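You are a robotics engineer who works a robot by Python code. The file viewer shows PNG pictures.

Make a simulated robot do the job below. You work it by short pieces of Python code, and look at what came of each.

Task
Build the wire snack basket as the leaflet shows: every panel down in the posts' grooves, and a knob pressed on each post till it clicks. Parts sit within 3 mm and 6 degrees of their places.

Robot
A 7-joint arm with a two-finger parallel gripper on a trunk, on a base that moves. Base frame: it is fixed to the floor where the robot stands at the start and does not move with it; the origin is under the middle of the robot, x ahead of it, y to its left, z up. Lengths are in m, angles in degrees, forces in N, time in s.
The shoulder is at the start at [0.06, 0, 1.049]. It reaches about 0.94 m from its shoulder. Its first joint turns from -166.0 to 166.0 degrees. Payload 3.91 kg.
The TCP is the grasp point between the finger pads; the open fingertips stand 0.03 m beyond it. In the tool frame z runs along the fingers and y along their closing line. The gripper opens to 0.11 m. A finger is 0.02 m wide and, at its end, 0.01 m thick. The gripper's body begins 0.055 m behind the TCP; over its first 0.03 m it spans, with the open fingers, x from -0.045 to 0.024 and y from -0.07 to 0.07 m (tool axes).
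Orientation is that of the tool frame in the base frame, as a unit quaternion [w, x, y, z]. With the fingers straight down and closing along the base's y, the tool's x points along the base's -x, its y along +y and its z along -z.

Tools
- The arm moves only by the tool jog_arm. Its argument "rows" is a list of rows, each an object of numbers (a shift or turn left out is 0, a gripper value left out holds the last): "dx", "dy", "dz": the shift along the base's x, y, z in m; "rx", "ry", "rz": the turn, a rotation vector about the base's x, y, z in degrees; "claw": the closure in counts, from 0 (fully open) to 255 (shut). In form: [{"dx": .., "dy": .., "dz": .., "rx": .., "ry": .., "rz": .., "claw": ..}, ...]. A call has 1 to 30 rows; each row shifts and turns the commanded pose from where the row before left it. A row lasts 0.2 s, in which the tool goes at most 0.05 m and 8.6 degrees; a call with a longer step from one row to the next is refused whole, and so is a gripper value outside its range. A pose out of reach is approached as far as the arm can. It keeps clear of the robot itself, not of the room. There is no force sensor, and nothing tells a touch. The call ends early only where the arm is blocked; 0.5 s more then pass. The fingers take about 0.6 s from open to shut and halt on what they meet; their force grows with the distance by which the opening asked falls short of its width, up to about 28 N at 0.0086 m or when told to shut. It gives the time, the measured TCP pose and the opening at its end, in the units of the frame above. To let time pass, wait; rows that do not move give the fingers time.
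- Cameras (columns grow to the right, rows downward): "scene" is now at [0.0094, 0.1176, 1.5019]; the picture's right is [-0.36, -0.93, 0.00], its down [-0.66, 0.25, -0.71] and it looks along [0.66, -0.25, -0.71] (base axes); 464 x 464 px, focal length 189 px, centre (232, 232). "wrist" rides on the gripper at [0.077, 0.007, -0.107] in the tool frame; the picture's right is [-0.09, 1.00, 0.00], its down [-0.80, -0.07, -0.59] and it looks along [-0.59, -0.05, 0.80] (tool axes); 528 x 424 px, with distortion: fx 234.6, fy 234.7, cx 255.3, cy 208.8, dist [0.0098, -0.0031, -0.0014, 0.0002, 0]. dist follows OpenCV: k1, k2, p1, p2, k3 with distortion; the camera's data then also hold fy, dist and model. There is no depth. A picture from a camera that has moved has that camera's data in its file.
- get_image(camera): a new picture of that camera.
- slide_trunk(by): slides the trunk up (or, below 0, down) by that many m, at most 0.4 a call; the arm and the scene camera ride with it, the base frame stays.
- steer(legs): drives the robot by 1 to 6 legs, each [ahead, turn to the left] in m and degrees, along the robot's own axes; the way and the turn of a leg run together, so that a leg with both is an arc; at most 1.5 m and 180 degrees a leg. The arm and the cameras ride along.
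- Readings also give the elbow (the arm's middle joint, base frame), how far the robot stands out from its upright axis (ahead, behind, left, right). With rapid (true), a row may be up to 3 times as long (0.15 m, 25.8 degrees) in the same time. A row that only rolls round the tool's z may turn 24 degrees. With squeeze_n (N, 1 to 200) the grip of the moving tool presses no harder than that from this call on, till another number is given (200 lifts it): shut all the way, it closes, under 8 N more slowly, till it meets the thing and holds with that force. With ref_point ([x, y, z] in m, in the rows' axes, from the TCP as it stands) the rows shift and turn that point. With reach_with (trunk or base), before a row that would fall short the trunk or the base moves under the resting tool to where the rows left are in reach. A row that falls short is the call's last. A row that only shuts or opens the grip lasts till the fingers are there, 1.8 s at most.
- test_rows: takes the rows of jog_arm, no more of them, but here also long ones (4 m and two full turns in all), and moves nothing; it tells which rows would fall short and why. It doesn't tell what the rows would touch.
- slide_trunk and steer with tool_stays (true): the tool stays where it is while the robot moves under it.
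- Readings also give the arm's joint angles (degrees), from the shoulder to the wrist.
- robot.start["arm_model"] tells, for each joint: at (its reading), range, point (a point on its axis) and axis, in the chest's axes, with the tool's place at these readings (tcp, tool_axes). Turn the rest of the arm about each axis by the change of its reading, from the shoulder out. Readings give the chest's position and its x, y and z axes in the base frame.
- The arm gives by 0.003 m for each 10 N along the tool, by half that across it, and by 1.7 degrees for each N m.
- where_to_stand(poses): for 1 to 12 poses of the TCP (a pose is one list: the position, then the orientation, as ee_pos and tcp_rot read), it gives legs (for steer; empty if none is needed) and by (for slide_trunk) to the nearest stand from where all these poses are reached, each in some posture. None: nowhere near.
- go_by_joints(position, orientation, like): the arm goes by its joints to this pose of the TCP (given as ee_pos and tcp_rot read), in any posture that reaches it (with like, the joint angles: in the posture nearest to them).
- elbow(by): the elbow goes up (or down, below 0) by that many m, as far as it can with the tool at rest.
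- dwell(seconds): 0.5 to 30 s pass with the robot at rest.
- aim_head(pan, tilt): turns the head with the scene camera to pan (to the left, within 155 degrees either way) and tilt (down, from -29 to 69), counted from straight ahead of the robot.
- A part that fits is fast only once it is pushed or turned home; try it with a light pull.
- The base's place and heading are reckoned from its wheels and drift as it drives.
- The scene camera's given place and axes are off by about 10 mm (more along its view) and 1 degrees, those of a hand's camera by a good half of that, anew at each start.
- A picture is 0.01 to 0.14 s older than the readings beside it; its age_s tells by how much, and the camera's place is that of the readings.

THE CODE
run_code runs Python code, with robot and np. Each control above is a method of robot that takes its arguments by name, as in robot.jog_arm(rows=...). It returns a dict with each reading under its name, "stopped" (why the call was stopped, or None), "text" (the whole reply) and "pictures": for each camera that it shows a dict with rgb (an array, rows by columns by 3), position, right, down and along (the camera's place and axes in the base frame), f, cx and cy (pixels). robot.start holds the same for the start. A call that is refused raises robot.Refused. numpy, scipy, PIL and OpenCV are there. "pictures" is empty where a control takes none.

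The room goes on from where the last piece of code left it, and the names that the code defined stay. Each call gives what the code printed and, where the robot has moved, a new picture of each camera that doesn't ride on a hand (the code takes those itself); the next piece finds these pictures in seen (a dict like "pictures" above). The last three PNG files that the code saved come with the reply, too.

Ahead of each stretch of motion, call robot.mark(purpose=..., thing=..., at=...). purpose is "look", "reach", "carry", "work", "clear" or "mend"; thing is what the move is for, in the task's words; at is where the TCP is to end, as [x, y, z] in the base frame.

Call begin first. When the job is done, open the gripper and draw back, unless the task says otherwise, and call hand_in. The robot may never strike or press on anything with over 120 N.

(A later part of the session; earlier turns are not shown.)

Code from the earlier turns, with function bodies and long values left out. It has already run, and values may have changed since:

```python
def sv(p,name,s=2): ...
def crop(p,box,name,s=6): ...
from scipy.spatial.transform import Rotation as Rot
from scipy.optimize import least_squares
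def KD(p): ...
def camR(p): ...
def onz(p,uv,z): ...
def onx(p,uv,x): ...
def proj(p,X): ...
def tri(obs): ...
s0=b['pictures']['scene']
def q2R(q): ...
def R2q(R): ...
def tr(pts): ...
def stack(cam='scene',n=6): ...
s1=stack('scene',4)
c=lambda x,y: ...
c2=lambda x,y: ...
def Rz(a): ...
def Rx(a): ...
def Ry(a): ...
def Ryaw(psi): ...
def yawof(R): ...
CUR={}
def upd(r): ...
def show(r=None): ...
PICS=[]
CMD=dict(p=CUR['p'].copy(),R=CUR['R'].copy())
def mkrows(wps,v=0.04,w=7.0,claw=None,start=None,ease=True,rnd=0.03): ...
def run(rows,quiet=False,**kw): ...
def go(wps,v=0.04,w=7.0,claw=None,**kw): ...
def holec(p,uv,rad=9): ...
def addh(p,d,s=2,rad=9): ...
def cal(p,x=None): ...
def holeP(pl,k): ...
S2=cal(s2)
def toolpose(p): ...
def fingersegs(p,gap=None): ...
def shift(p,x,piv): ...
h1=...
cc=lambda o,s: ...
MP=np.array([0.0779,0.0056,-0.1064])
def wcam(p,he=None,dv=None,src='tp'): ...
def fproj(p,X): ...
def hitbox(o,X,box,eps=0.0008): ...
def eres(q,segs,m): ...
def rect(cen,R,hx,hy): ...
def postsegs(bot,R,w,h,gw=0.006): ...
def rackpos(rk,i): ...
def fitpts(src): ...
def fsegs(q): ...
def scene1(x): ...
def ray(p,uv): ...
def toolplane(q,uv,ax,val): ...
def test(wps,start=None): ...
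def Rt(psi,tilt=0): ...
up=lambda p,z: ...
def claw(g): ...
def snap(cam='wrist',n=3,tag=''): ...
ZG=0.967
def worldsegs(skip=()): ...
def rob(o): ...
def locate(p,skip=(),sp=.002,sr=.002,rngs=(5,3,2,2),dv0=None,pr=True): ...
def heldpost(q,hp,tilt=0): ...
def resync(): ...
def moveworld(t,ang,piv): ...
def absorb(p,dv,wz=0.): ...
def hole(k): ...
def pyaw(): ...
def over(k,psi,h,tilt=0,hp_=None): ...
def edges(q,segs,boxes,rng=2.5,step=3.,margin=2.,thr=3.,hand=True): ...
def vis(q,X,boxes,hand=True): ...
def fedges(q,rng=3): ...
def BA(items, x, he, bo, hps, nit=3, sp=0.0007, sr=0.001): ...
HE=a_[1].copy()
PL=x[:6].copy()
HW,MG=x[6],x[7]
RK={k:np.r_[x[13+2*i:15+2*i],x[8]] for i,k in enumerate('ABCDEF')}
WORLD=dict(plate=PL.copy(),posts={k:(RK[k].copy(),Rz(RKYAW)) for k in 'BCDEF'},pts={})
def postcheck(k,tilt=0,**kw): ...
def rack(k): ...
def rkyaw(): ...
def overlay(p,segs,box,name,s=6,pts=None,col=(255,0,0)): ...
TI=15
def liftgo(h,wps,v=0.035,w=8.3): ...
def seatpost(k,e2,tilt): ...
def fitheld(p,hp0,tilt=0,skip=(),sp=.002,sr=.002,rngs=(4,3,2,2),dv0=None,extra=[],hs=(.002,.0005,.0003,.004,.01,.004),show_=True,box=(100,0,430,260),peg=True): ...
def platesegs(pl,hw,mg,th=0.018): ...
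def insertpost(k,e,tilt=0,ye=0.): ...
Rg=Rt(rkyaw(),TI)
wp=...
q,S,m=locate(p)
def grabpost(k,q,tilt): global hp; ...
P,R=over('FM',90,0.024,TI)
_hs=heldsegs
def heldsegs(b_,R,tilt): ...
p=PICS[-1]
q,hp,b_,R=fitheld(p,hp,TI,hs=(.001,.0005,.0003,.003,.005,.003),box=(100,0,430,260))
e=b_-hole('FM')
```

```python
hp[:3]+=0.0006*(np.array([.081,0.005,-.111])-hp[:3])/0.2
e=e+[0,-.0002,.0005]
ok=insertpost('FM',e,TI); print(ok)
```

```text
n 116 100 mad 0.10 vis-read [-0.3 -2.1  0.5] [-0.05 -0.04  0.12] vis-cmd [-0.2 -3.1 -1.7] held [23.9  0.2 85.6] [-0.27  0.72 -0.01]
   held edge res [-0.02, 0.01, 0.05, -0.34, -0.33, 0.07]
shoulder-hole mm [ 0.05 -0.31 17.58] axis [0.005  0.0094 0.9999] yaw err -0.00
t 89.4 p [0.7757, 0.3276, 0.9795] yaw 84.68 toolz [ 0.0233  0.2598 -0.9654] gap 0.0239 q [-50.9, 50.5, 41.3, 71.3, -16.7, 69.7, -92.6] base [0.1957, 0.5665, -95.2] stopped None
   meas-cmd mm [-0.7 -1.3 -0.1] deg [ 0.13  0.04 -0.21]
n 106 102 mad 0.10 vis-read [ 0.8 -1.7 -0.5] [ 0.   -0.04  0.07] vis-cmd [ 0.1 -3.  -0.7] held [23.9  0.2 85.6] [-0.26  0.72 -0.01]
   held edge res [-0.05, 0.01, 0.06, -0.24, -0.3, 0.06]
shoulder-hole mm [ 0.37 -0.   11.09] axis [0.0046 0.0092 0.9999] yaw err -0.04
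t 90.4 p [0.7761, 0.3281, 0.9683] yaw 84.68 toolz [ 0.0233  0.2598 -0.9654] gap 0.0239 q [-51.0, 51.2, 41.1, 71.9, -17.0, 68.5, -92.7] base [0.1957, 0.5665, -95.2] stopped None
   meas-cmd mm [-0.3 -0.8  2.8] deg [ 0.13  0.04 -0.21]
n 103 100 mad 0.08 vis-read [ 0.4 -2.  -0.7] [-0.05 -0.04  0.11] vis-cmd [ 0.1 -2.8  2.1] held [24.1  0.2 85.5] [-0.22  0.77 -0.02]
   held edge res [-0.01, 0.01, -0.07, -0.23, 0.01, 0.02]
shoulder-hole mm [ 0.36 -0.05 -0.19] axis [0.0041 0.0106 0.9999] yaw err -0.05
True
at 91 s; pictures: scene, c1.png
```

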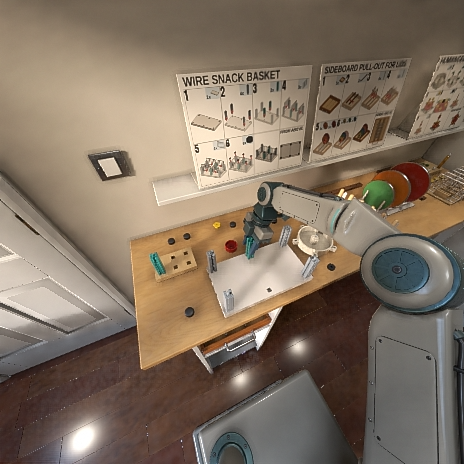

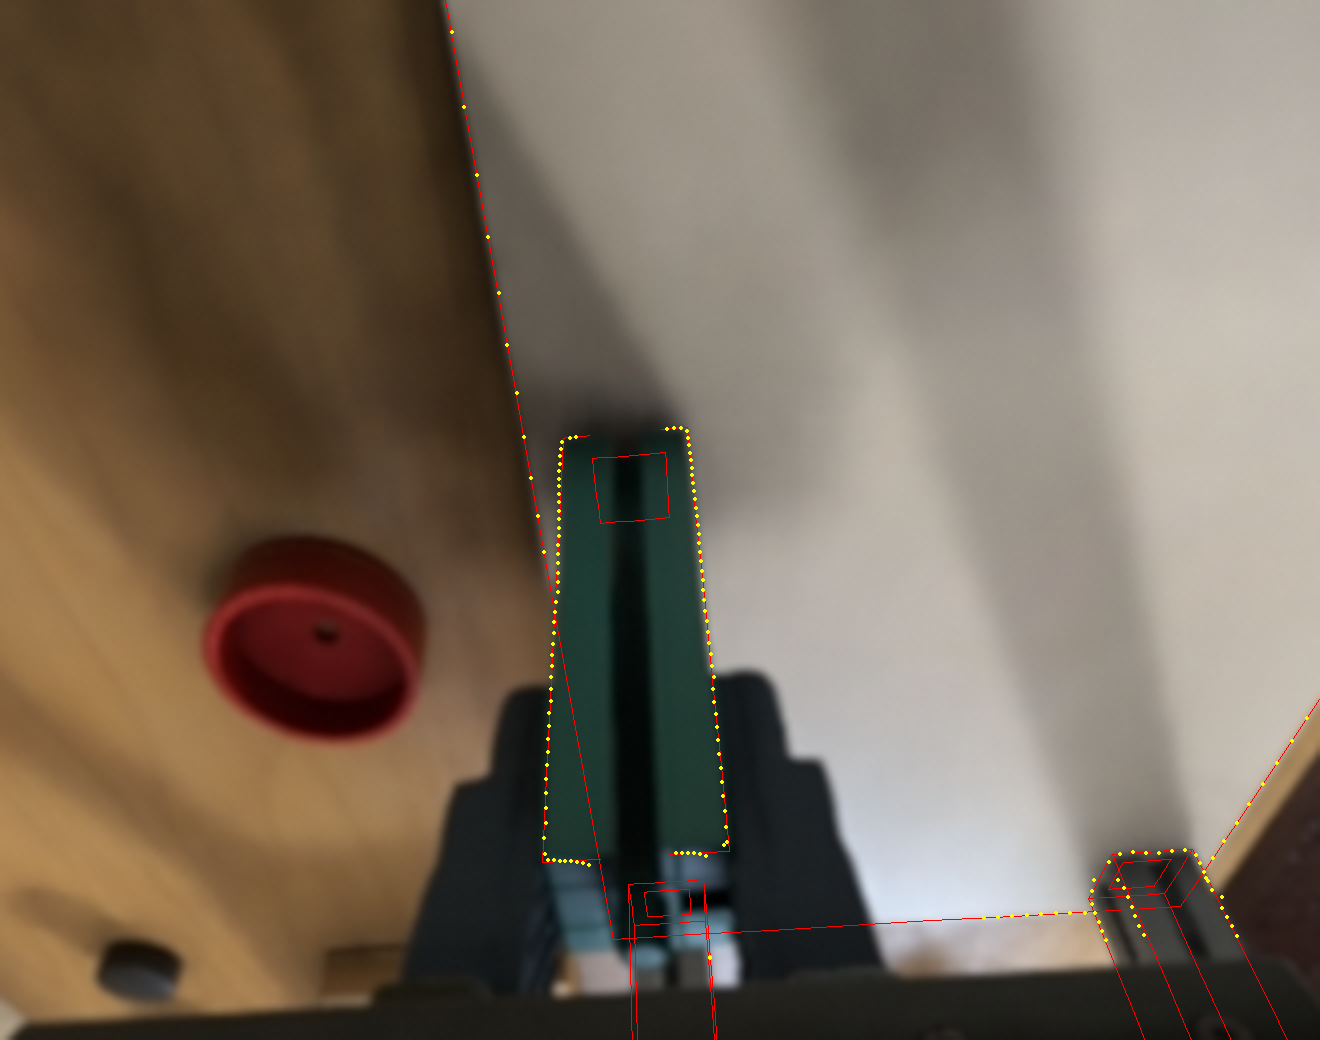

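```python
robot.mark(purpose='reach',thing='green middle post',at=up(rack('C'),ZG).tolist())
Rg=Rt(rkyaw()+90,0)
wp=[(up(CMD['p'],1.025),CMD['R']),(up(CMD['p'],1.042)+[.005,.03,0],Rt(85,13)),(up(rack('C'),1.038)+[-.02,-.025,0],Rg),(up(rack('C'),1.024),Rg)]
test(wp+[(up(rack('C'),ZG),Rg)])
r=go(wp,v=0.04,w=8.3)
p=snap()
RKH=[]
q,S,m=locate(p); overlay(q,S+fsegs(q),(100,0,430,260),'c2.png',4,pts=m[2]); print(q['T']-rack('C'))
```

```text
every row is in reach
t 93.8 p [0.8675, 0.6435, 1.0236] yaw 84.89 toolz [ 0.0028 -0.0001 -1.    ] gap 0.0402 q [-95.5, 58.8, 33.7, 40.3, -28.6, 86.0, -63.2] base [0.1957, 0.5664, -95.2] stopped None
   meas-cmd mm [-1.6 -0.1 -0.4] deg [-0.01 -0.16  0.24]
n 70 mad px 0.15 vis-read mm [ 1.1 -1.1 -0.9] deg [ 0.06 -0.06 -0.01] vis-cmd [-0.6 -1.2 -1.3] sd [0.14 0.38 0.7  1.74 1.56 1.95]
[-0.0006 -0.0012  0.1441]
at 94 s; pictures: scene, c2.png
```

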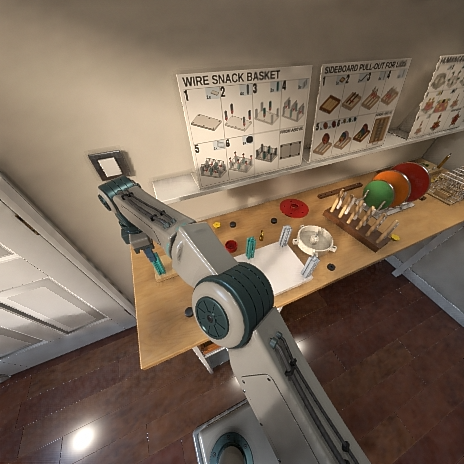

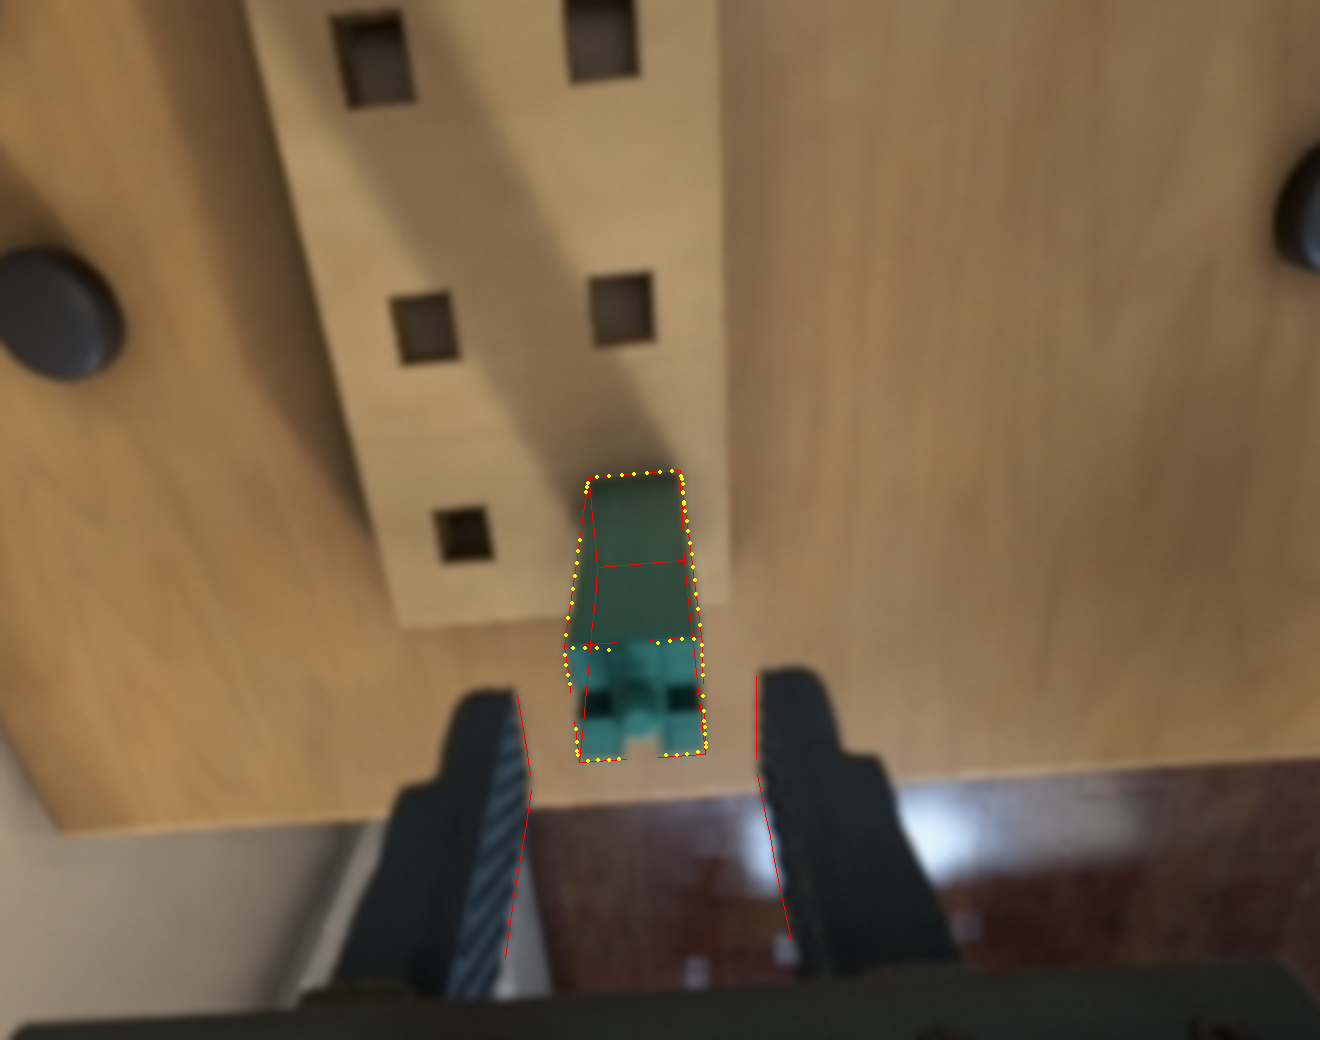

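```python
def heldsegs(b_,R,tilt):
    S,bx=_hs(b_,R,0); return (S[:6] if tilt else S),bx
off=rack('C')-RK['C']; ex=[]
for k in 'ABDEF': ex+=rect(RK[k]+off,Rz(rkyaw()),HW/2,HW/2)
k='C'; d=rack(k)-q['T']; d[2]=ZG-q['T'][2]
r=go([(CMD['p']+d*[1,1,.25],CMD['R']),(CMD['p']+d,CMD['R'])],v=0.018,quiet=True)
r=run([dict(claw=255)]); assert 0.021<CUR['gap']<0.026
p=snap(); hp0=np.r_[0,0,ZG-rack(k)[2],0,0,0]; q,hp,b_,R=fitheld(p,hp0,0,skip=[k],show_=False,extra=ex,hs=(.002,.0005,.001,.004,.01,.004)); eb=b_-rack(k); print('in rack',eb*1000)
cam_t=MP+HE[:3]; hp[:3]+=(cam_t-hp[:3])*(-eb[2])/0.2*0.7
RACKYAW=rkyaw()
del WORLD['posts'][k]
P,R=over('NM',0,0.024,0)
robot.mark(purpose='carry',thing='green middle post',at=(P-[0,0,.024]).tolist())
r=liftgo(.03,[(np.array([.83,.625,1.03]),Rt(75)),(np.array([.725,.54,1.035]),Rt(40)),(np.array([.70,.43,1.035]),Rt(15)),(P+[.008,.01,.014],R),(P,R)],v=0.035)
e,Rp,ye=postcheck('NM',0,hs=(.001,.0005,.0003,.003,.005,.003))
```

```text
t 95.7 p [0.8688, 0.6442, 0.9688] yaw 84.89 toolz [ 0.  0. -1.] gap 0.0237 q [-94.6, 60.9, 33.0, 45.7, -29.0, 79.3, -61.8] base [0.1957, 0.5665, -95.2] stopped None
   meas-cmd mm [-0.9 -0.5  0.5] deg [-0.   -0.    0.24]
n 102 108 mad 0.66 vis-read [ 1.3 -1.1 -0.5] [ 0.    0.01 -0.1 ] vis-cmd [ 0.4 -1.7 -0. ] held [ 0.3  0.3 88.9] [-0.16 -0.02 -0.11]
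   held edge res [0.01, 0.01, -0.76, -0.31, 0.04, -0.12, 0.01]
in rack [ 0.7286 -0.7976  0.8557]
t 99.7 p [0.6277, 0.3385, 0.9925] yaw -5.16 toolz [-0.0002 -0.004  -1.    ] gap 0.0237 q [-60.5, 21.6, 16.6, 108.3, -8.0, 51.0, -8.9] base [0.1957, 0.5665, -95.2] stopped None
   meas-cmd mm [1.7 0.1 0. ] deg [-0.23  0.01 -0.07]
n 391 113 mad 0.23 vis-read [-1.6  0.3  0.7] [ 0.04  0.12 -0.04] vis-cmd [0.1 0.5 0.7] held [-0.1 -0.  89.5] [ 0.1   0.14 -0.11]
   held edge res [-0.04, -0.03, 0.04, 0.08, 0.04, -0.03, 0.0]
shoulder-hole mm [ 0.1  -0.19 24.64] axis [0.0037 0.0057 1.    ] yaw err -0.02
at 100 s; pictures: scene, c1.png
```

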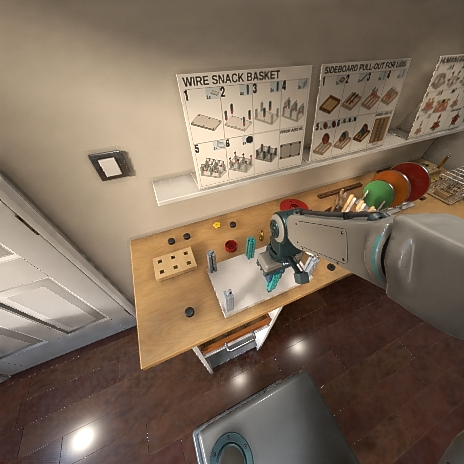

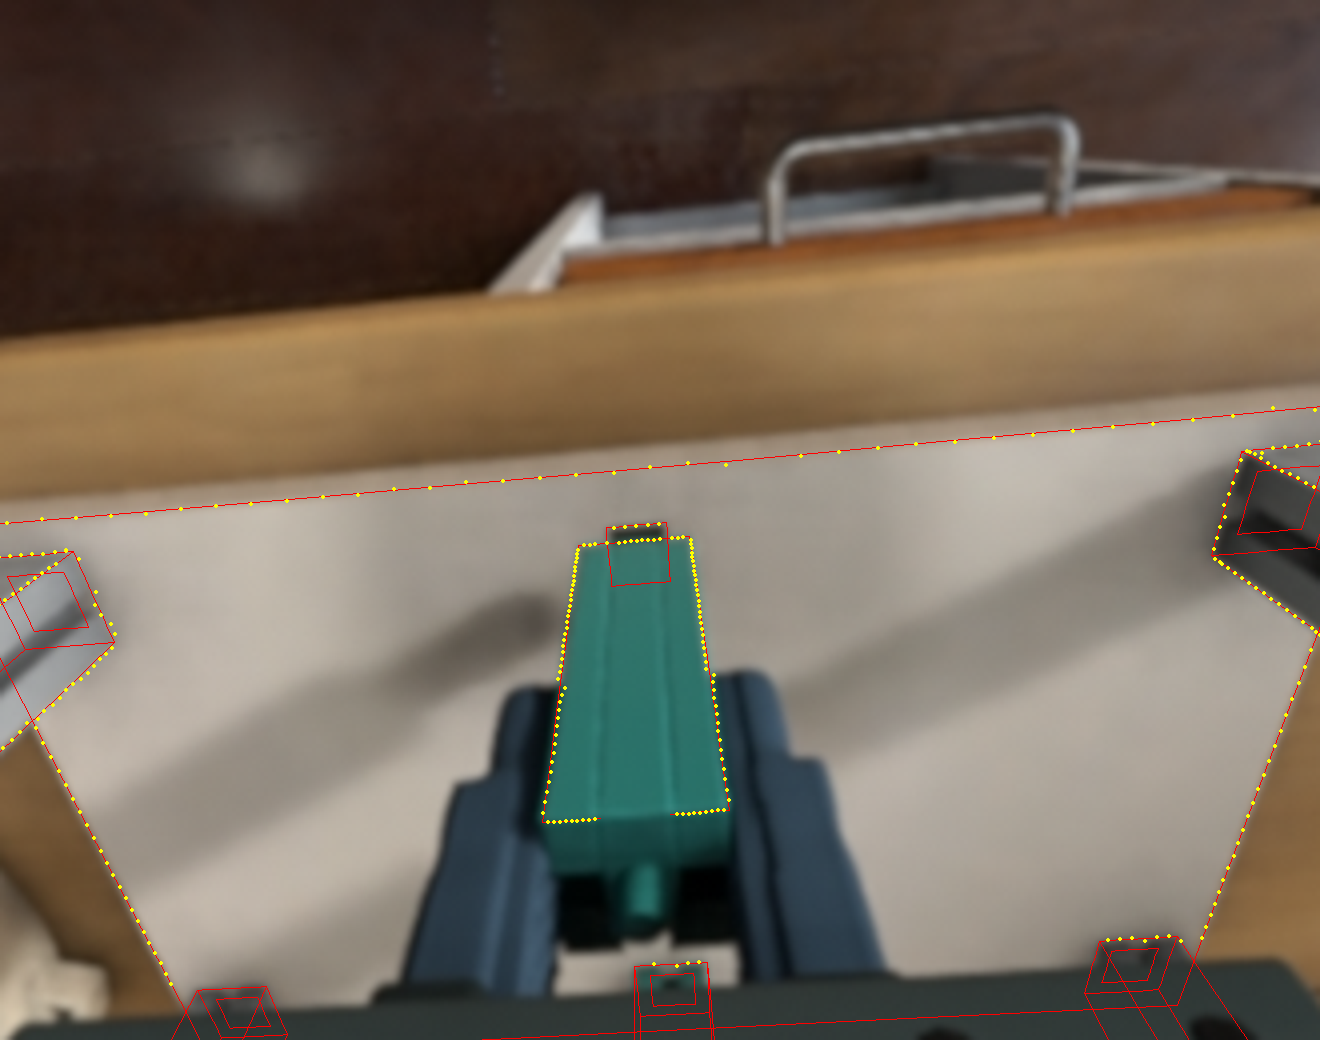

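```python
_fh=fitheld
def heldsegs(b_,R,tilt): return _hs(b_,R,0)
hp=np.array([-.0001,0,.0895,.001,.002,-.002])
ok=insertpost('NM',e,0); print(ok)
if ok:
    r=go([(up(CMD['p'],1.03),CMD['R']),(up(CMD['p'],1.13)+[-.01,0,0],CMD['R'])],v=0.035)
    p=snap(); q,S,m=locate(p); overlay(q,S,(0,0,528,300),'c2.png',3,pts=m[2])
```

```text
t 100.8 p [0.6267, 0.3376, 0.9773] yaw -5.04 toolz [ 0.0078 -0.0043 -1.    ] gap 0.0237 q [-60.3, 22.7, 16.5, 109.5, -8.3, 48.5, -8.8] base [0.1957, 0.5665, -95.2] stopped None
   meas-cmd mm [ 0.7 -0.9 -0.5] deg [-0.25 -0.45  0.05]
n 353 114 mad 0.23 vis-read [-1.   0.5  1.2] [-0.01  0.2  -0.05] vis-cmd [-0.2 -0.4  0.6] held [-0.2  0.1 89.6] [ 0.11  0.15 -0.12]
   held edge res [0.37, -0.25, 0.06, -0.03, 0.11, -0.18, 0.2]
shoulder-hole mm [ 0.28 -0.82  9.83] axis [-0.0012  0.0056  1.    ] yaw err 0.11
t 101.8 p [0.6273, 0.3386, 0.9688] yaw -5.04 toolz [ 0.0078 -0.0043 -1.    ] gap 0.0237 q [-60.6, 23.7, 16.3, 109.9, -8.8, 47.1, -8.4] base [0.1957, 0.5665, -95.2] stopped None
   meas-cmd mm [1.3 0.1 3.8] deg [-0.25 -0.45  0.05]
n 327 113 mad 0.22 vis-read [-1.6 -0.2 -1. ] [-0.07  0.09 -0.01] vis-cmd [-0.3 -0.1  2.8] held [-0.2  0.2 89.6] [ 0.05  0.17 -0.12]
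   held edge res [0.41, -0.34, 0.03, 0.01, 0.21, 0.18, 0.1]
shoulder-hole mm [ 0.3  -0.43 -0.84] axis [-0.0022  0.0052  1.    ] yaw err 0.12
True
t 104.1 p [0.6165, 0.3371, 1.1289] yaw -5.04 toolz [ 0.004  -0.0002 -1.    ] gap 0.0397 q [-57.3, 12.1, 18.9, 97.6, -4.1, 70.7, -12.8] base [0.1957, 0.5665, -95.2] stopped None
   meas-cmd mm [ 0.5 -1.4 -1.1] deg [-0.01 -0.23  0.05]
n 329 mad px 0.21 vis-read mm [-1.1  1.   0.6] deg [-0.1   0.03 -0.06] vis-cmd [-0.6 -0.4 -0.5] sd [0.24 0.27 0.2  0.97 1.15 0.6 ]
at 104 s; pictures: scene, c1.png, c2.png
```

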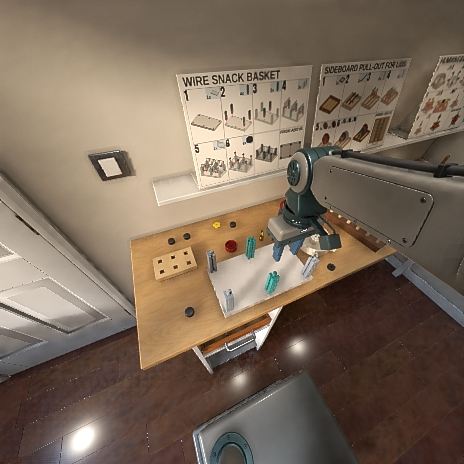

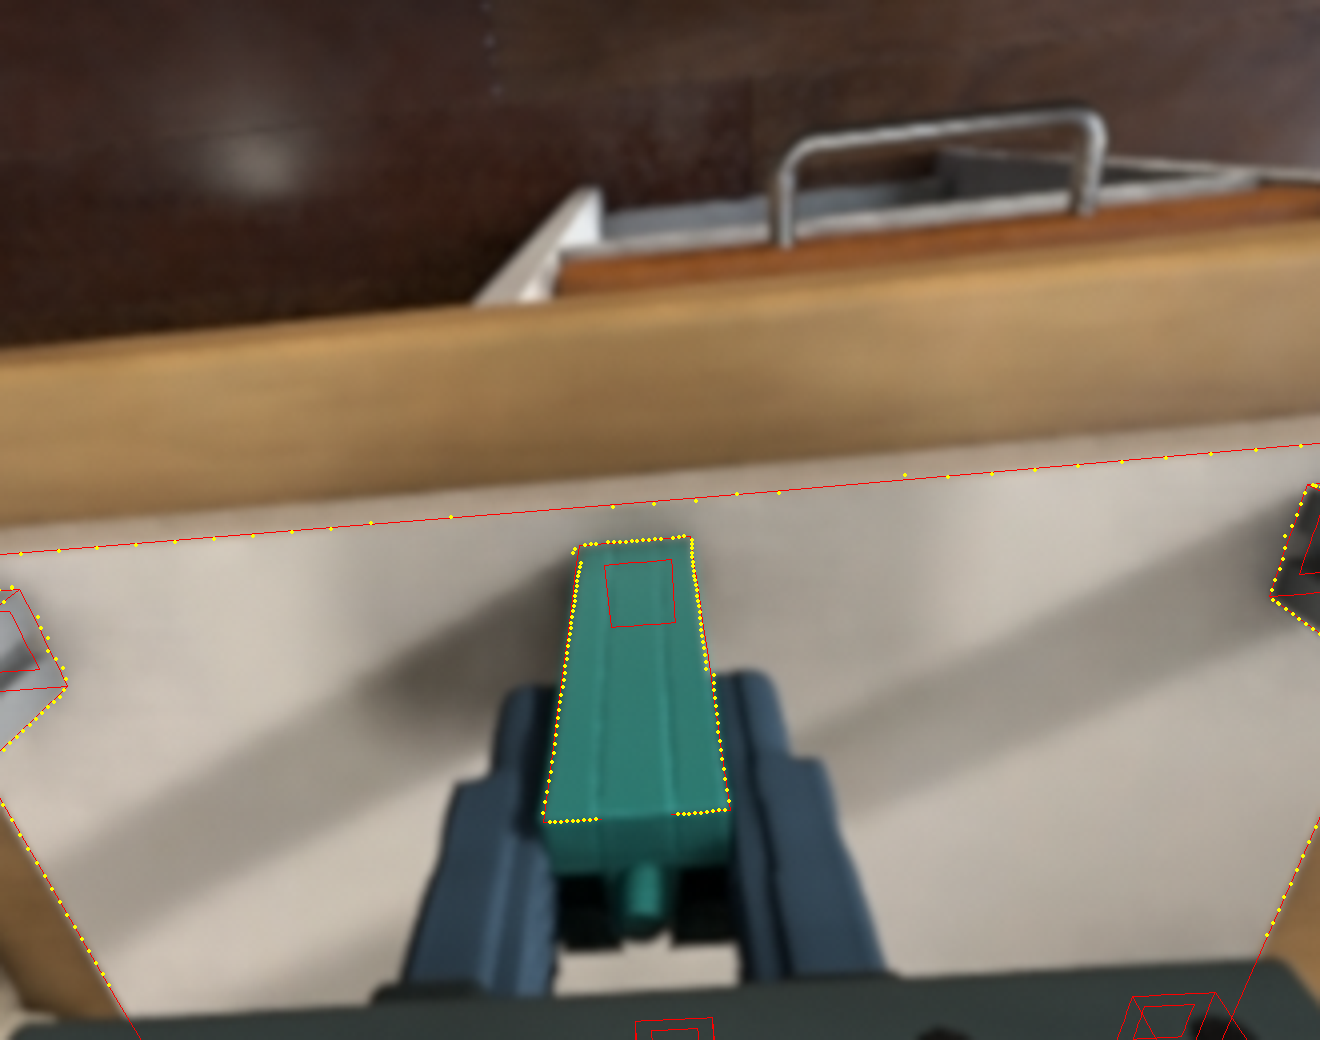

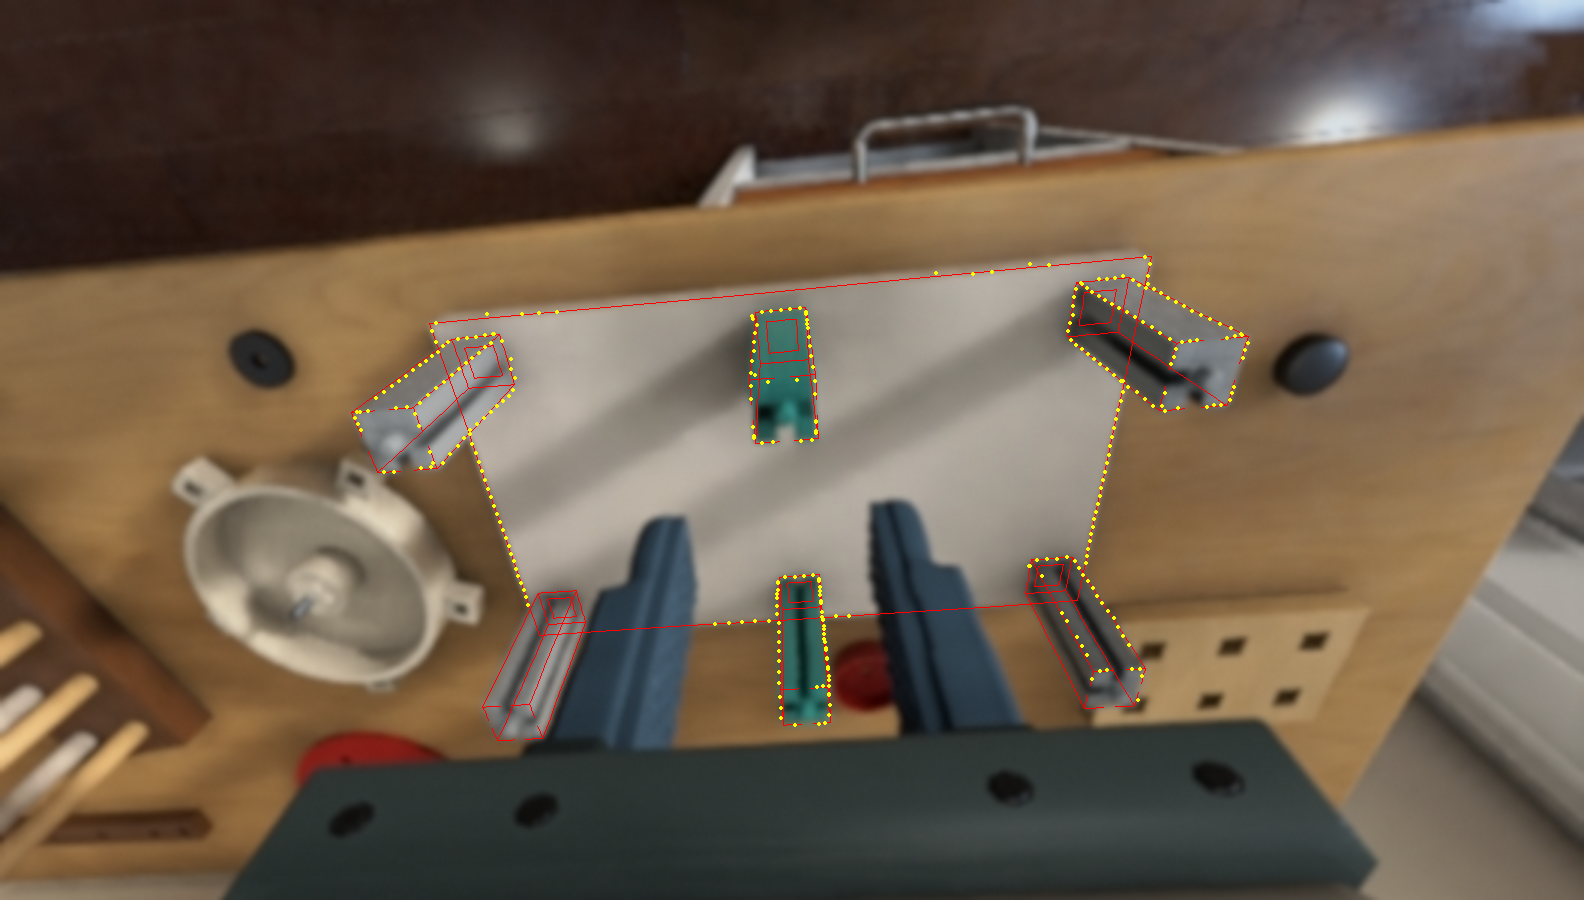

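```python
ZT=0.858
f=lambda x_,y_:(x_/3-.5,y_/3-.5)
E1=onz(q,f(10,283),ZT);E2=onz(q,f(1570,122),ZT);print(E1,E2,np.degrees(np.arctan2(*(E2-E1)[:2])))
s0['cam']='scene'
h0={k:c(*u) for k,u in dict(NR=(490,728),NM=(379,750),NL=(259,774),FR=(487,662)).items()}
so=least_squares(lambda x_:np.concatenate([proj(shift(cal(s0),x_,np.zeros(3)),holeP(PL,k))[0]-u for k,u in h0.items()]),[0,0,0]);print(so.x,so.fun.round(2))
S0=shift(cal(s0),so.x,np.zeros(3))
so=least_squares(lambda x_:np.concatenate([proj(shift(cal(s1),x_,np.zeros(3)),holeP(PL,k))[0]-u for k,u in h1.items()]),[0,0,0]);S1=shift(cal(s1),so.x,np.zeros(3))
print('front peg top',tri([(S1,c(959,985)),(S2,c(1240,652))]),'back peg',tri([(S1,c(902,812)),(S2,c(1088,553))]))
print('lid tops',tri([(S1,c(1085,845)),(S2,c(1195,527))]),tri([(S1,c(1270,835)),(S2,c(1295,477))]))
f3=cc((290,140),9)
print('rack',[onz(S0,f3(*u),ZT+.005) for u in [(330,468),(462,578),(880,485)]],'knob',onz(S0,f3(860,562),ZT+.008),'corner',onz(S0,f3(1068,570),ZT))
print('tops',[onz(S0,f3(*u),ZT+.105) for u in [(405,312),(575,432),(780,258),(955,357)]])
```

```text
[ 0.5415 -0.038   0.858 ] [0.6037 0.6896 0.858 ] 4.890570817423522
[-0.016  -0.0122  1.1975] [-0.31  0.05 -0.05  0.09  0.45  0.02 -0.13 -0.01]
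front peg top (array([ 0.5942, -0.1801,  0.9839]), [0.0082, 0.0082]) back peg (array([ 0.8128, -0.1561,  1.0052]), [0.0009, 0.0009])
lid tops (array([ 0.7775, -0.3532,  1.0131]), [0.0024, 0.0024]) (array([ 0.7517, -0.4973,  1.0748]), [0.0052, 0.0052])
rack [array([ 0.6973, -0.7706,  0.863 ]), array([ 0.5704, -0.7634,  0.863 ]), array([ 0.5516, -1.0927,  0.863 ])] knob [ 0.4923 -1.0003  0.866 ] corner [ 0.4462 -1.1272  0.858 ]
tops [array([ 0.7117, -0.798 ,  0.963 ]), array([ 0.5653, -0.7895,  0.963 ]), array([ 0.68  , -1.0804,  0.963 ]), array([ 0.547 , -1.0701,  0.963 ])]
at 104 s; pictures: none, as the robot has not moved
```

```python
def drive(legs,**kw):
    b0=np.array(CUR['r']['robot x, y, heading']); r=upd(robot.steer(legs=legs,**kw)); b1=np.array(r['robot x, y, heading'])
    R=Rz(b1[2]-b0[2]); CMD['p']=np.r_[b1[:2],0]+R@(CMD['p']-np.r_[b0[:2],0]); CMD['R']=R@CMD['R']
    show(r); print('   meas-cmd mm',((CUR['p']-CMD['p'])*1000).round(1),'deg',np.degrees(Rot.from_matrix(CUR['R']@CMD['R'].T).as_rotvec()).round(2)); return r
robot.mark(purpose='reach',thing='wire panel',at=[0.51,-0.88,1.13])
r=drive([[1.22,0.4]])
v1=snap(); sv(v1,'w.png')
sp=snap('scene'); sv(sp,'s.png',3)
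```

```text
t 110.3 p [0.5121, -0.8899, 1.1291] yaw -5.39 toolz [ 0.0039 -0.0022 -1.    ] gap 0.0397 q [-57.3, 12.1, 18.9, 97.6, -4.1, 70.8, -12.8] base [0.0906, -0.6604, -95.1] stopped None
   meas-cmd mm [ 0.8 -2.2 -0.9] deg [-0.12 -0.22 -0.39]
at 110 s; pictures: scene, w.png, s.png
```

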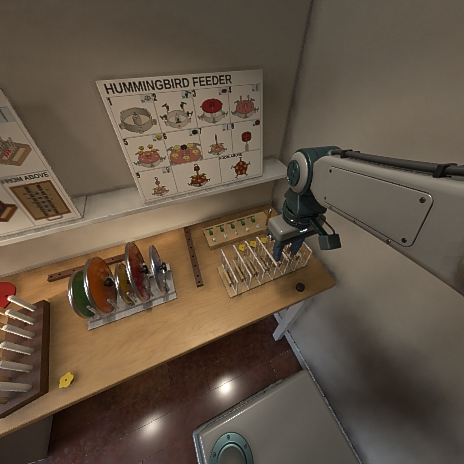

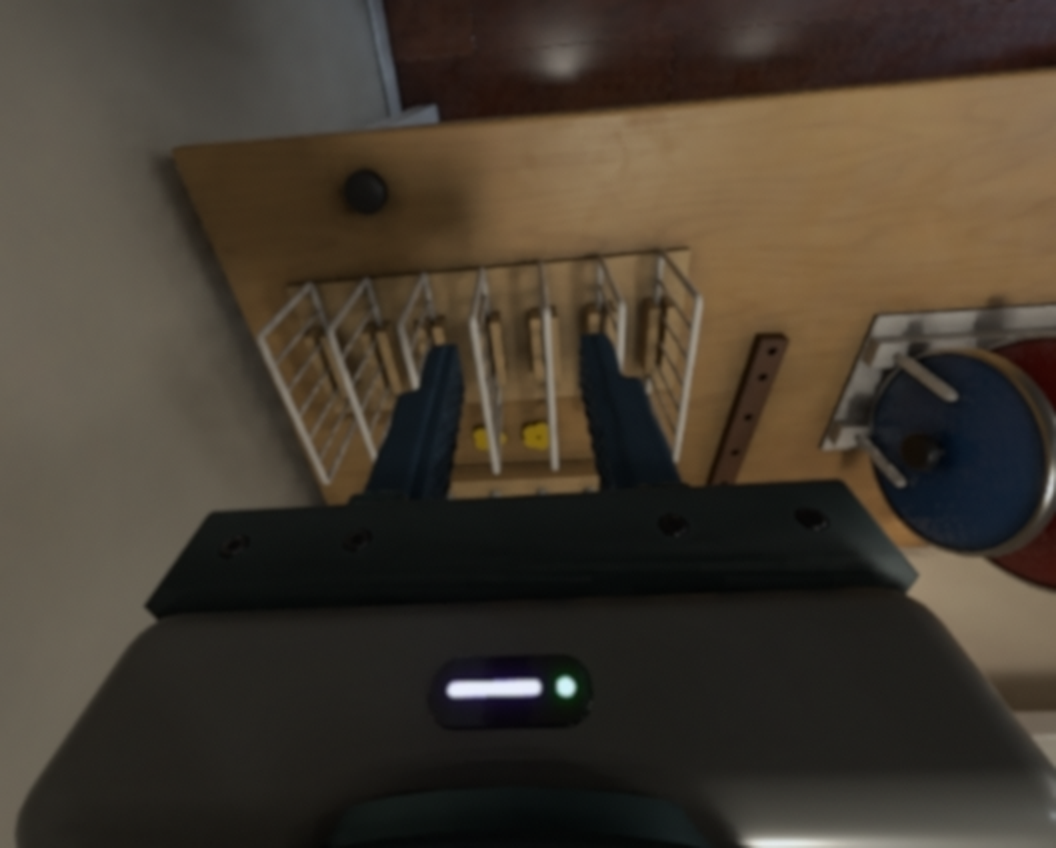

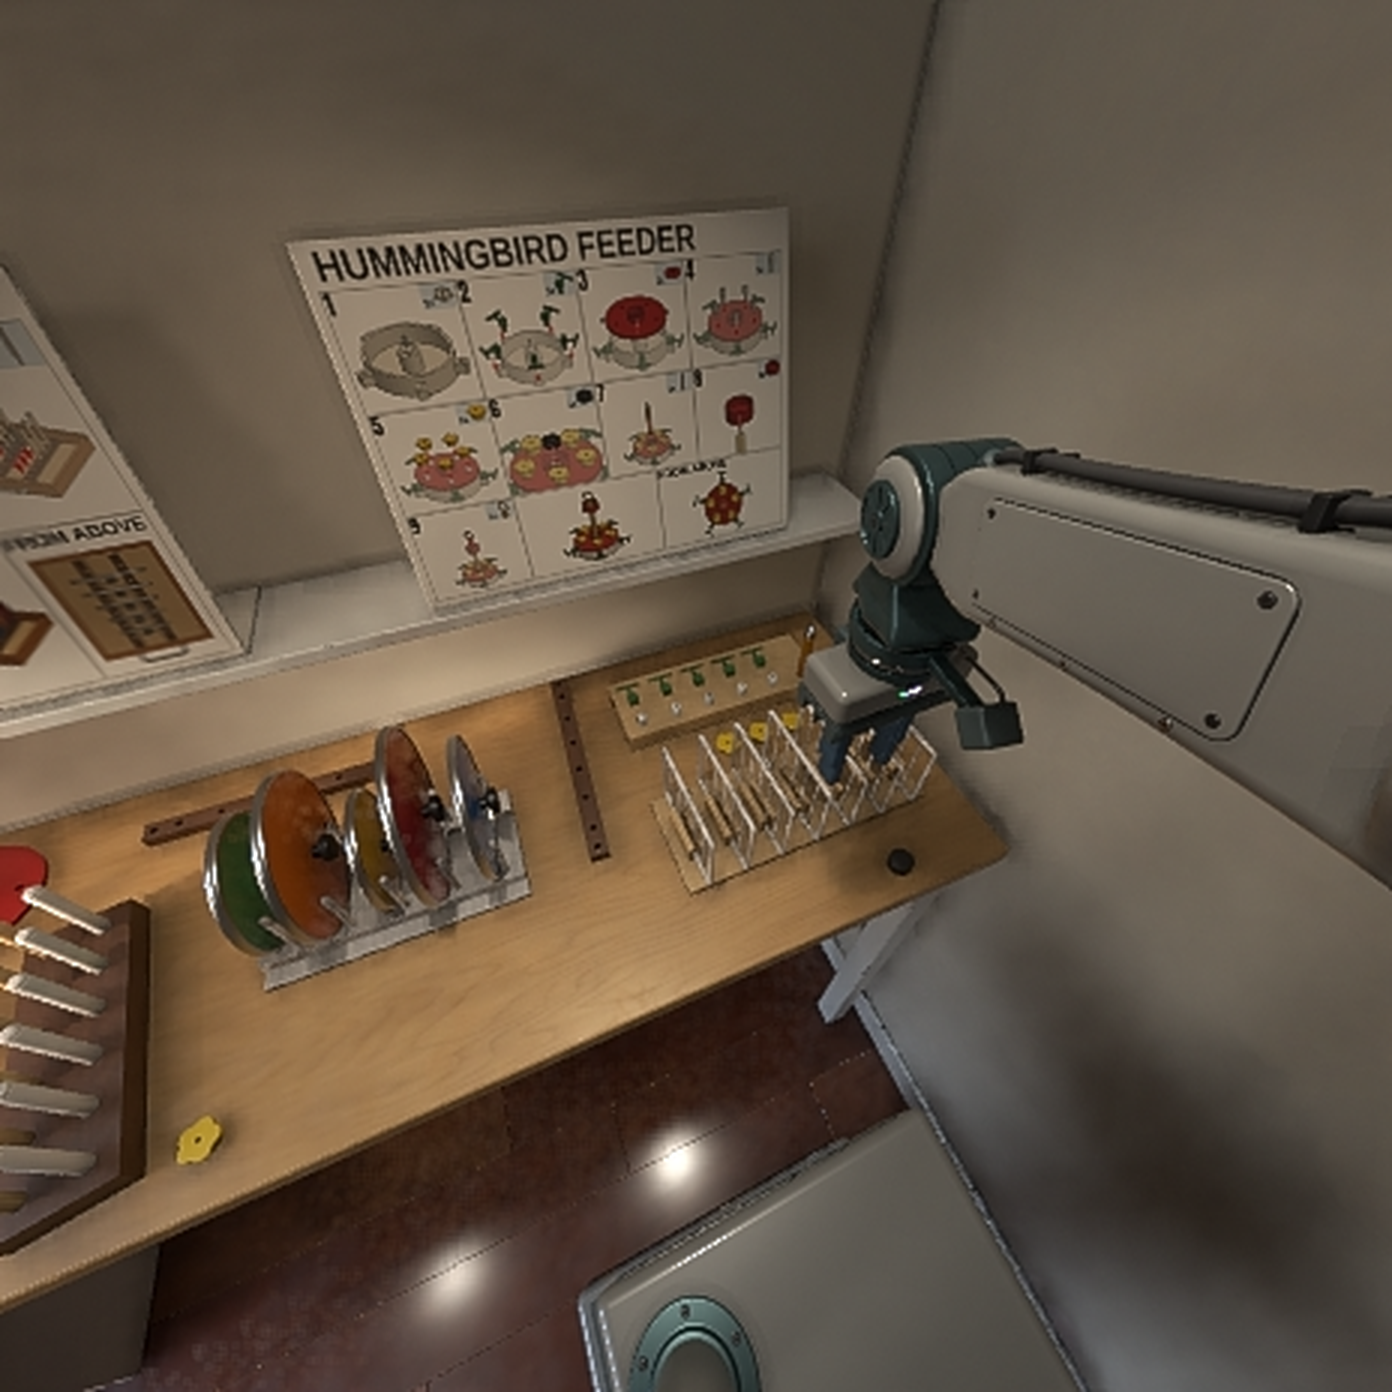

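```python
v1=snap(n=8)
def bright(p,g=1.5):
    q=dict(p); q['rgb']=np.clip(p['rgb'].astype(float)*g,0,255).astype(np.uint8); return q
crop(bright(v1),(115,110,365,260),'c1.png',6)
sp=snap('scene',n=4); crop(bright(sp),(205,225,345,305),'c2.png',11)
```

```text
at 110 s; pictures: c1.png, c2.png
```

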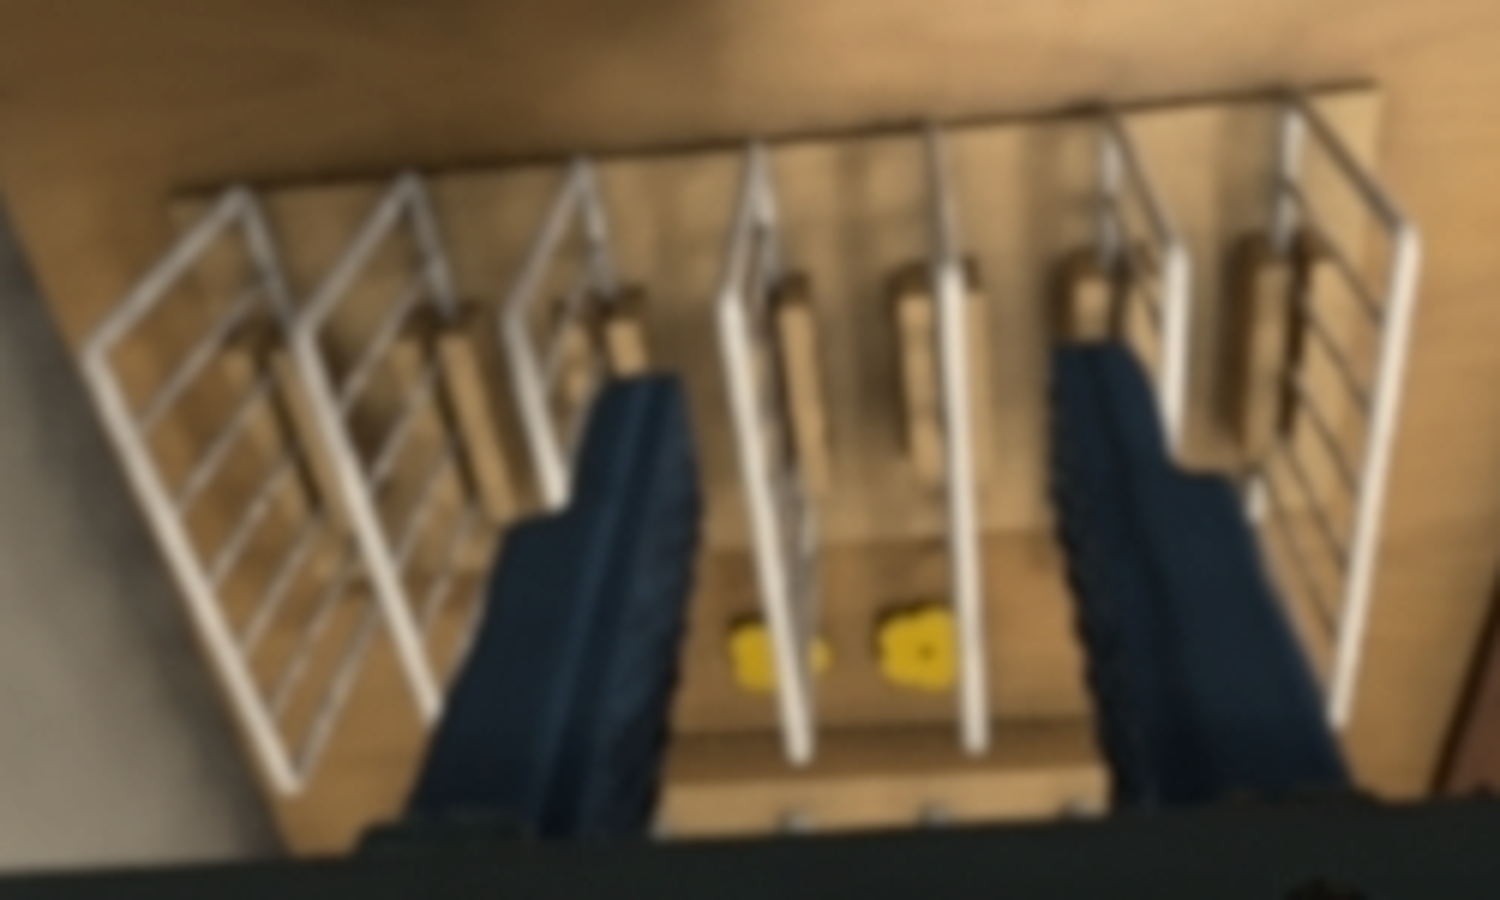

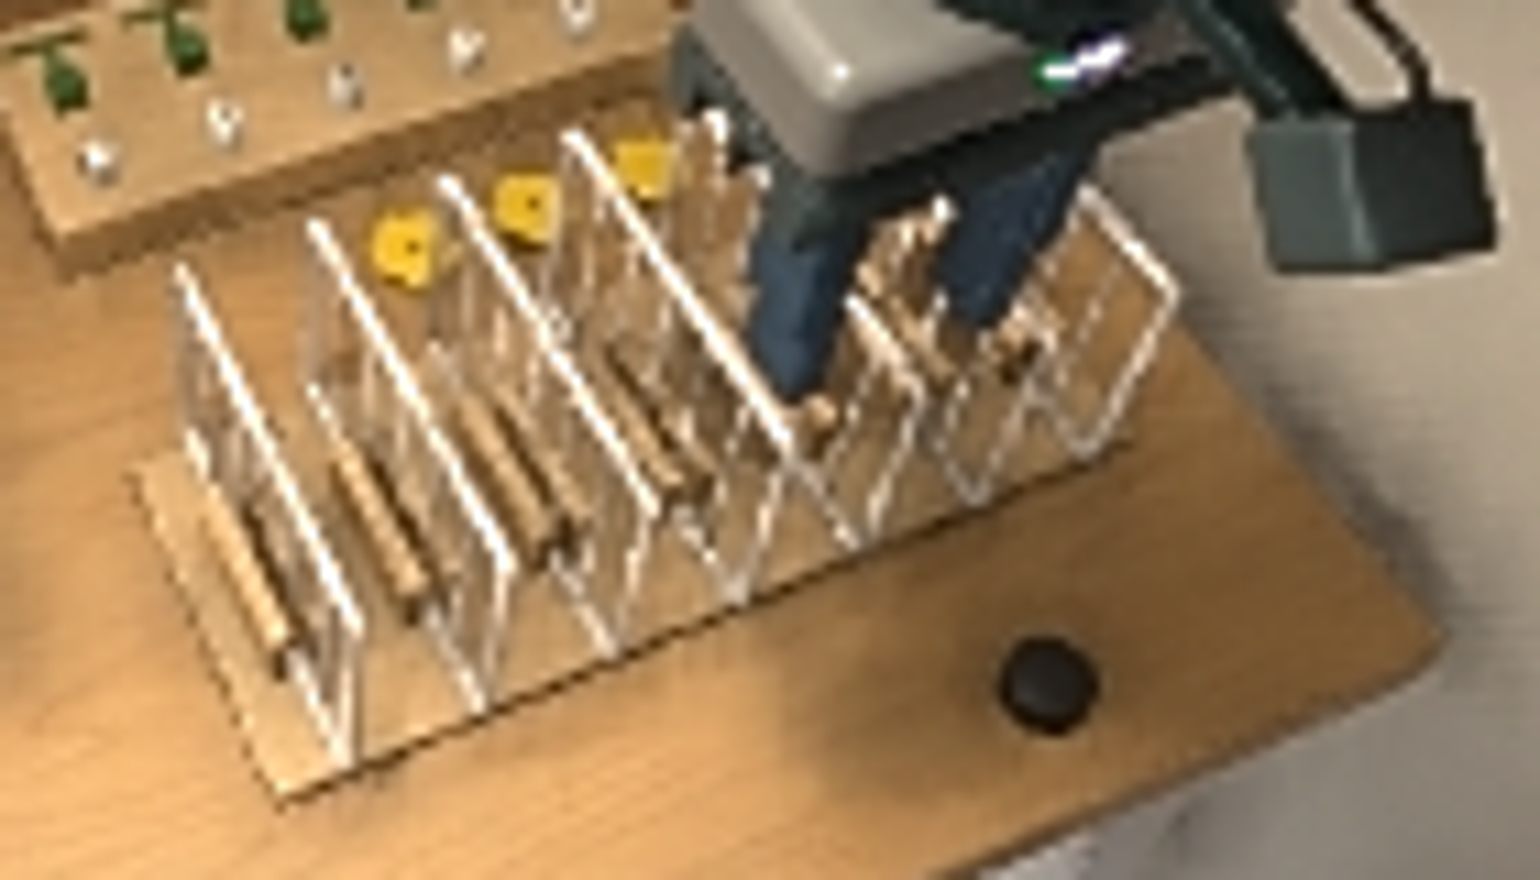

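```python
g=cc((115,110),6); gs=cc((205,225),11)
PT=[(6,'nb',g(240,195)),(6,'nt',g(92,355)),(6,'ft',g(290,787)),(5,'nb',g(410,180)),(5,'nt',g(300,335)),(4,'nb',g(582,162)),(4,'nt',g(512,315)),(3,'nb',g(757,148)),(3,'nt',g(730,295)),(3,'ft',g(800,755)),(2,'nb',g(930,128)),(2,'nt',g(950,272)),(2,'ft',g(975,743)),(1,'nb',g(1105,115)),(1,'nt',g(1178,252)),(0,'nb',g(1295,100)),(0,'nt',g(1410,237)),(0,'ft',g(1337,718))]
PS=[(0,'nb',gs(345,760)),(0,'nt',gs(355,628)),(0,'ft',gs(180,268)),(1,'nb',gs(485,705)),(1,'nt',gs(508,565)),(1,'ft',gs(315,225)),(2,'nb',gs(615,650)),(2,'nt',gs(655,505)),(2,'ft',gs(447,180)),(3,'nb',gs(738,598)),(3,'nt',gs(788,445)),(3,'ft',gs(570,135)),(6,'nb',gs(1085,455)),(6,'nt',gs(1175,292))]
def pp_(x_,i,k):
    cen=np.array([x_[0],x_[1],x_[2]]);R=Rz(x_[3]); return cen+R@np.array([(-1 if k[0]=='n' else 1)*x_[5]/2,-i*x_[4],x_[6] if k[1]=='t' else 0])
V1=wcam(v1);SP=cal(sp)
so=least_squares(lambda x_:np.r_[np.concatenate([fproj(V1,pp_(x_,i,k))[0]-u for i,k,u in PT]),np.concatenate([(fproj(SP,pp_(x_,i,k)+x_[7:10])[0]-u) for i,k,u in PS]),x_[7:10]/.003,(x_[2]-.866)/.003],[.63,-.78,.866,-5,.05,.135,.095,0,0,0],x_scale=.01)
print(so.x,so.fun.round(1)); PR0=so.x[:7]
print([pp_(so.x,i,'nt') for i in range(7)])
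print('corner',onz(V1,c2(174,149),ZT),onz(V1,c2(325,500),ZT),'edge',onz(V1,c2(1050,70),ZT),'knob',onz(V1,c2(365,191),ZT+.006))
print('wall-floor',onz(V1,c2(383,5),0),onz(V1,c2(401,108),0),'skirt top',onz(V1,c2(367,5),0.08), 'scene', onz(SP,c(1075,1385),0.),onz(SP,c(858,1005),0.))
```

```text
[ 0.6316 -0.7908  0.867  -4.6045  0.0473  0.1336  0.0933  0.0001 -0.0015 -0.    ] [ 0.1 -0.  -0.2 -0.6  0.4 -0.  -0.1 -0.1 -0.1 -0.2 -0.2  0.2  0.   0.1 -0.3 -0.2 -0.2  0.3  0.2 -0.2  0.3  0.3 -0.1  0.9  0.2 -0.2  1.2 -0.4 -0.4  0.8  0.1
 -0.8 -0.6 -0.1 -0.3  0.1  0.3  0.6 -0.1 -0.3 -0.2  0.3 -0.1  0.3 -0.3 -0.2 -0.1 -0.1 -0.1  0.3 -0.5 -0.1 -0.2 -0.2  0.2  0.1  0.1  0.2  0.1 -0.1  0.4 -0.4
 -0.2 -0.1  0.  -0.5 -0.   0.3]
[array([ 0.565 , -0.7854,  0.9603]), array([ 0.5612, -0.8326,  0.9603]), array([ 0.5574, -0.8797,  0.9603]), array([ 0.5536, -0.9269,  0.9603]), array([ 0.5498, -0.9741,  0.9603]), array([ 0.546 , -1.0212,  0.9603]), array([ 0.5422, -1.0684,  0.9603])]
corner [ 0.4354 -1.1256  0.858 ] [ 0.792  -1.1674  0.858 ] edge [ 0.4958 -0.5388  0.858 ] knob [ 0.484  -0.9992  0.864 ]
wall-floor [ 0.2903 -1.1221  0.    ] [ 0.4592 -1.1407  0.    ] skirt top [ 0.2942 -1.1356  0.08  ] scene [-0.1691 -1.0995  0.    ] [ 0.4636 -1.1495  0.    ]
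at 110 s; pictures: none, as the robot has not moved
```

```python
def pcen(pr,i): return np.array(pr[:3])+Rz(pr[3])@np.array([0,-i*pr[4],0])
robot.mark(purpose='reach',thing='wire panel',at=up(pcen(PR0,0),.95).tolist())
Rg=Rt(PR0[3])
r=go([(up(pcen(PR0,0),1.04)+[-.01,-.008,0],Rg),(up(pcen(PR0,0),1.012),Rg)],v=0.035,claw=claw(0.03))
v2=snap(n=6); sv(bright(v2),'w.png'); crop(bright(v2),(150,20,350,250),'c1.png',6)
```

```text
t 112.3 p [0.6336, -0.7941, 1.0095] yaw -4.81 toolz [-0.002   0.0001 -1.    ] gap 0.0297 q [-73.2, 32.3, 20.7, 88.6, -12.6, 61.4, 6.7] base [0.0906, -0.6603, -95.1] stopped None
   meas-cmd mm [ 2.  -3.3 -2.5] deg [ 0.    0.11 -0.21]
at 112 s; pictures: scene, w.png, c1.png
```

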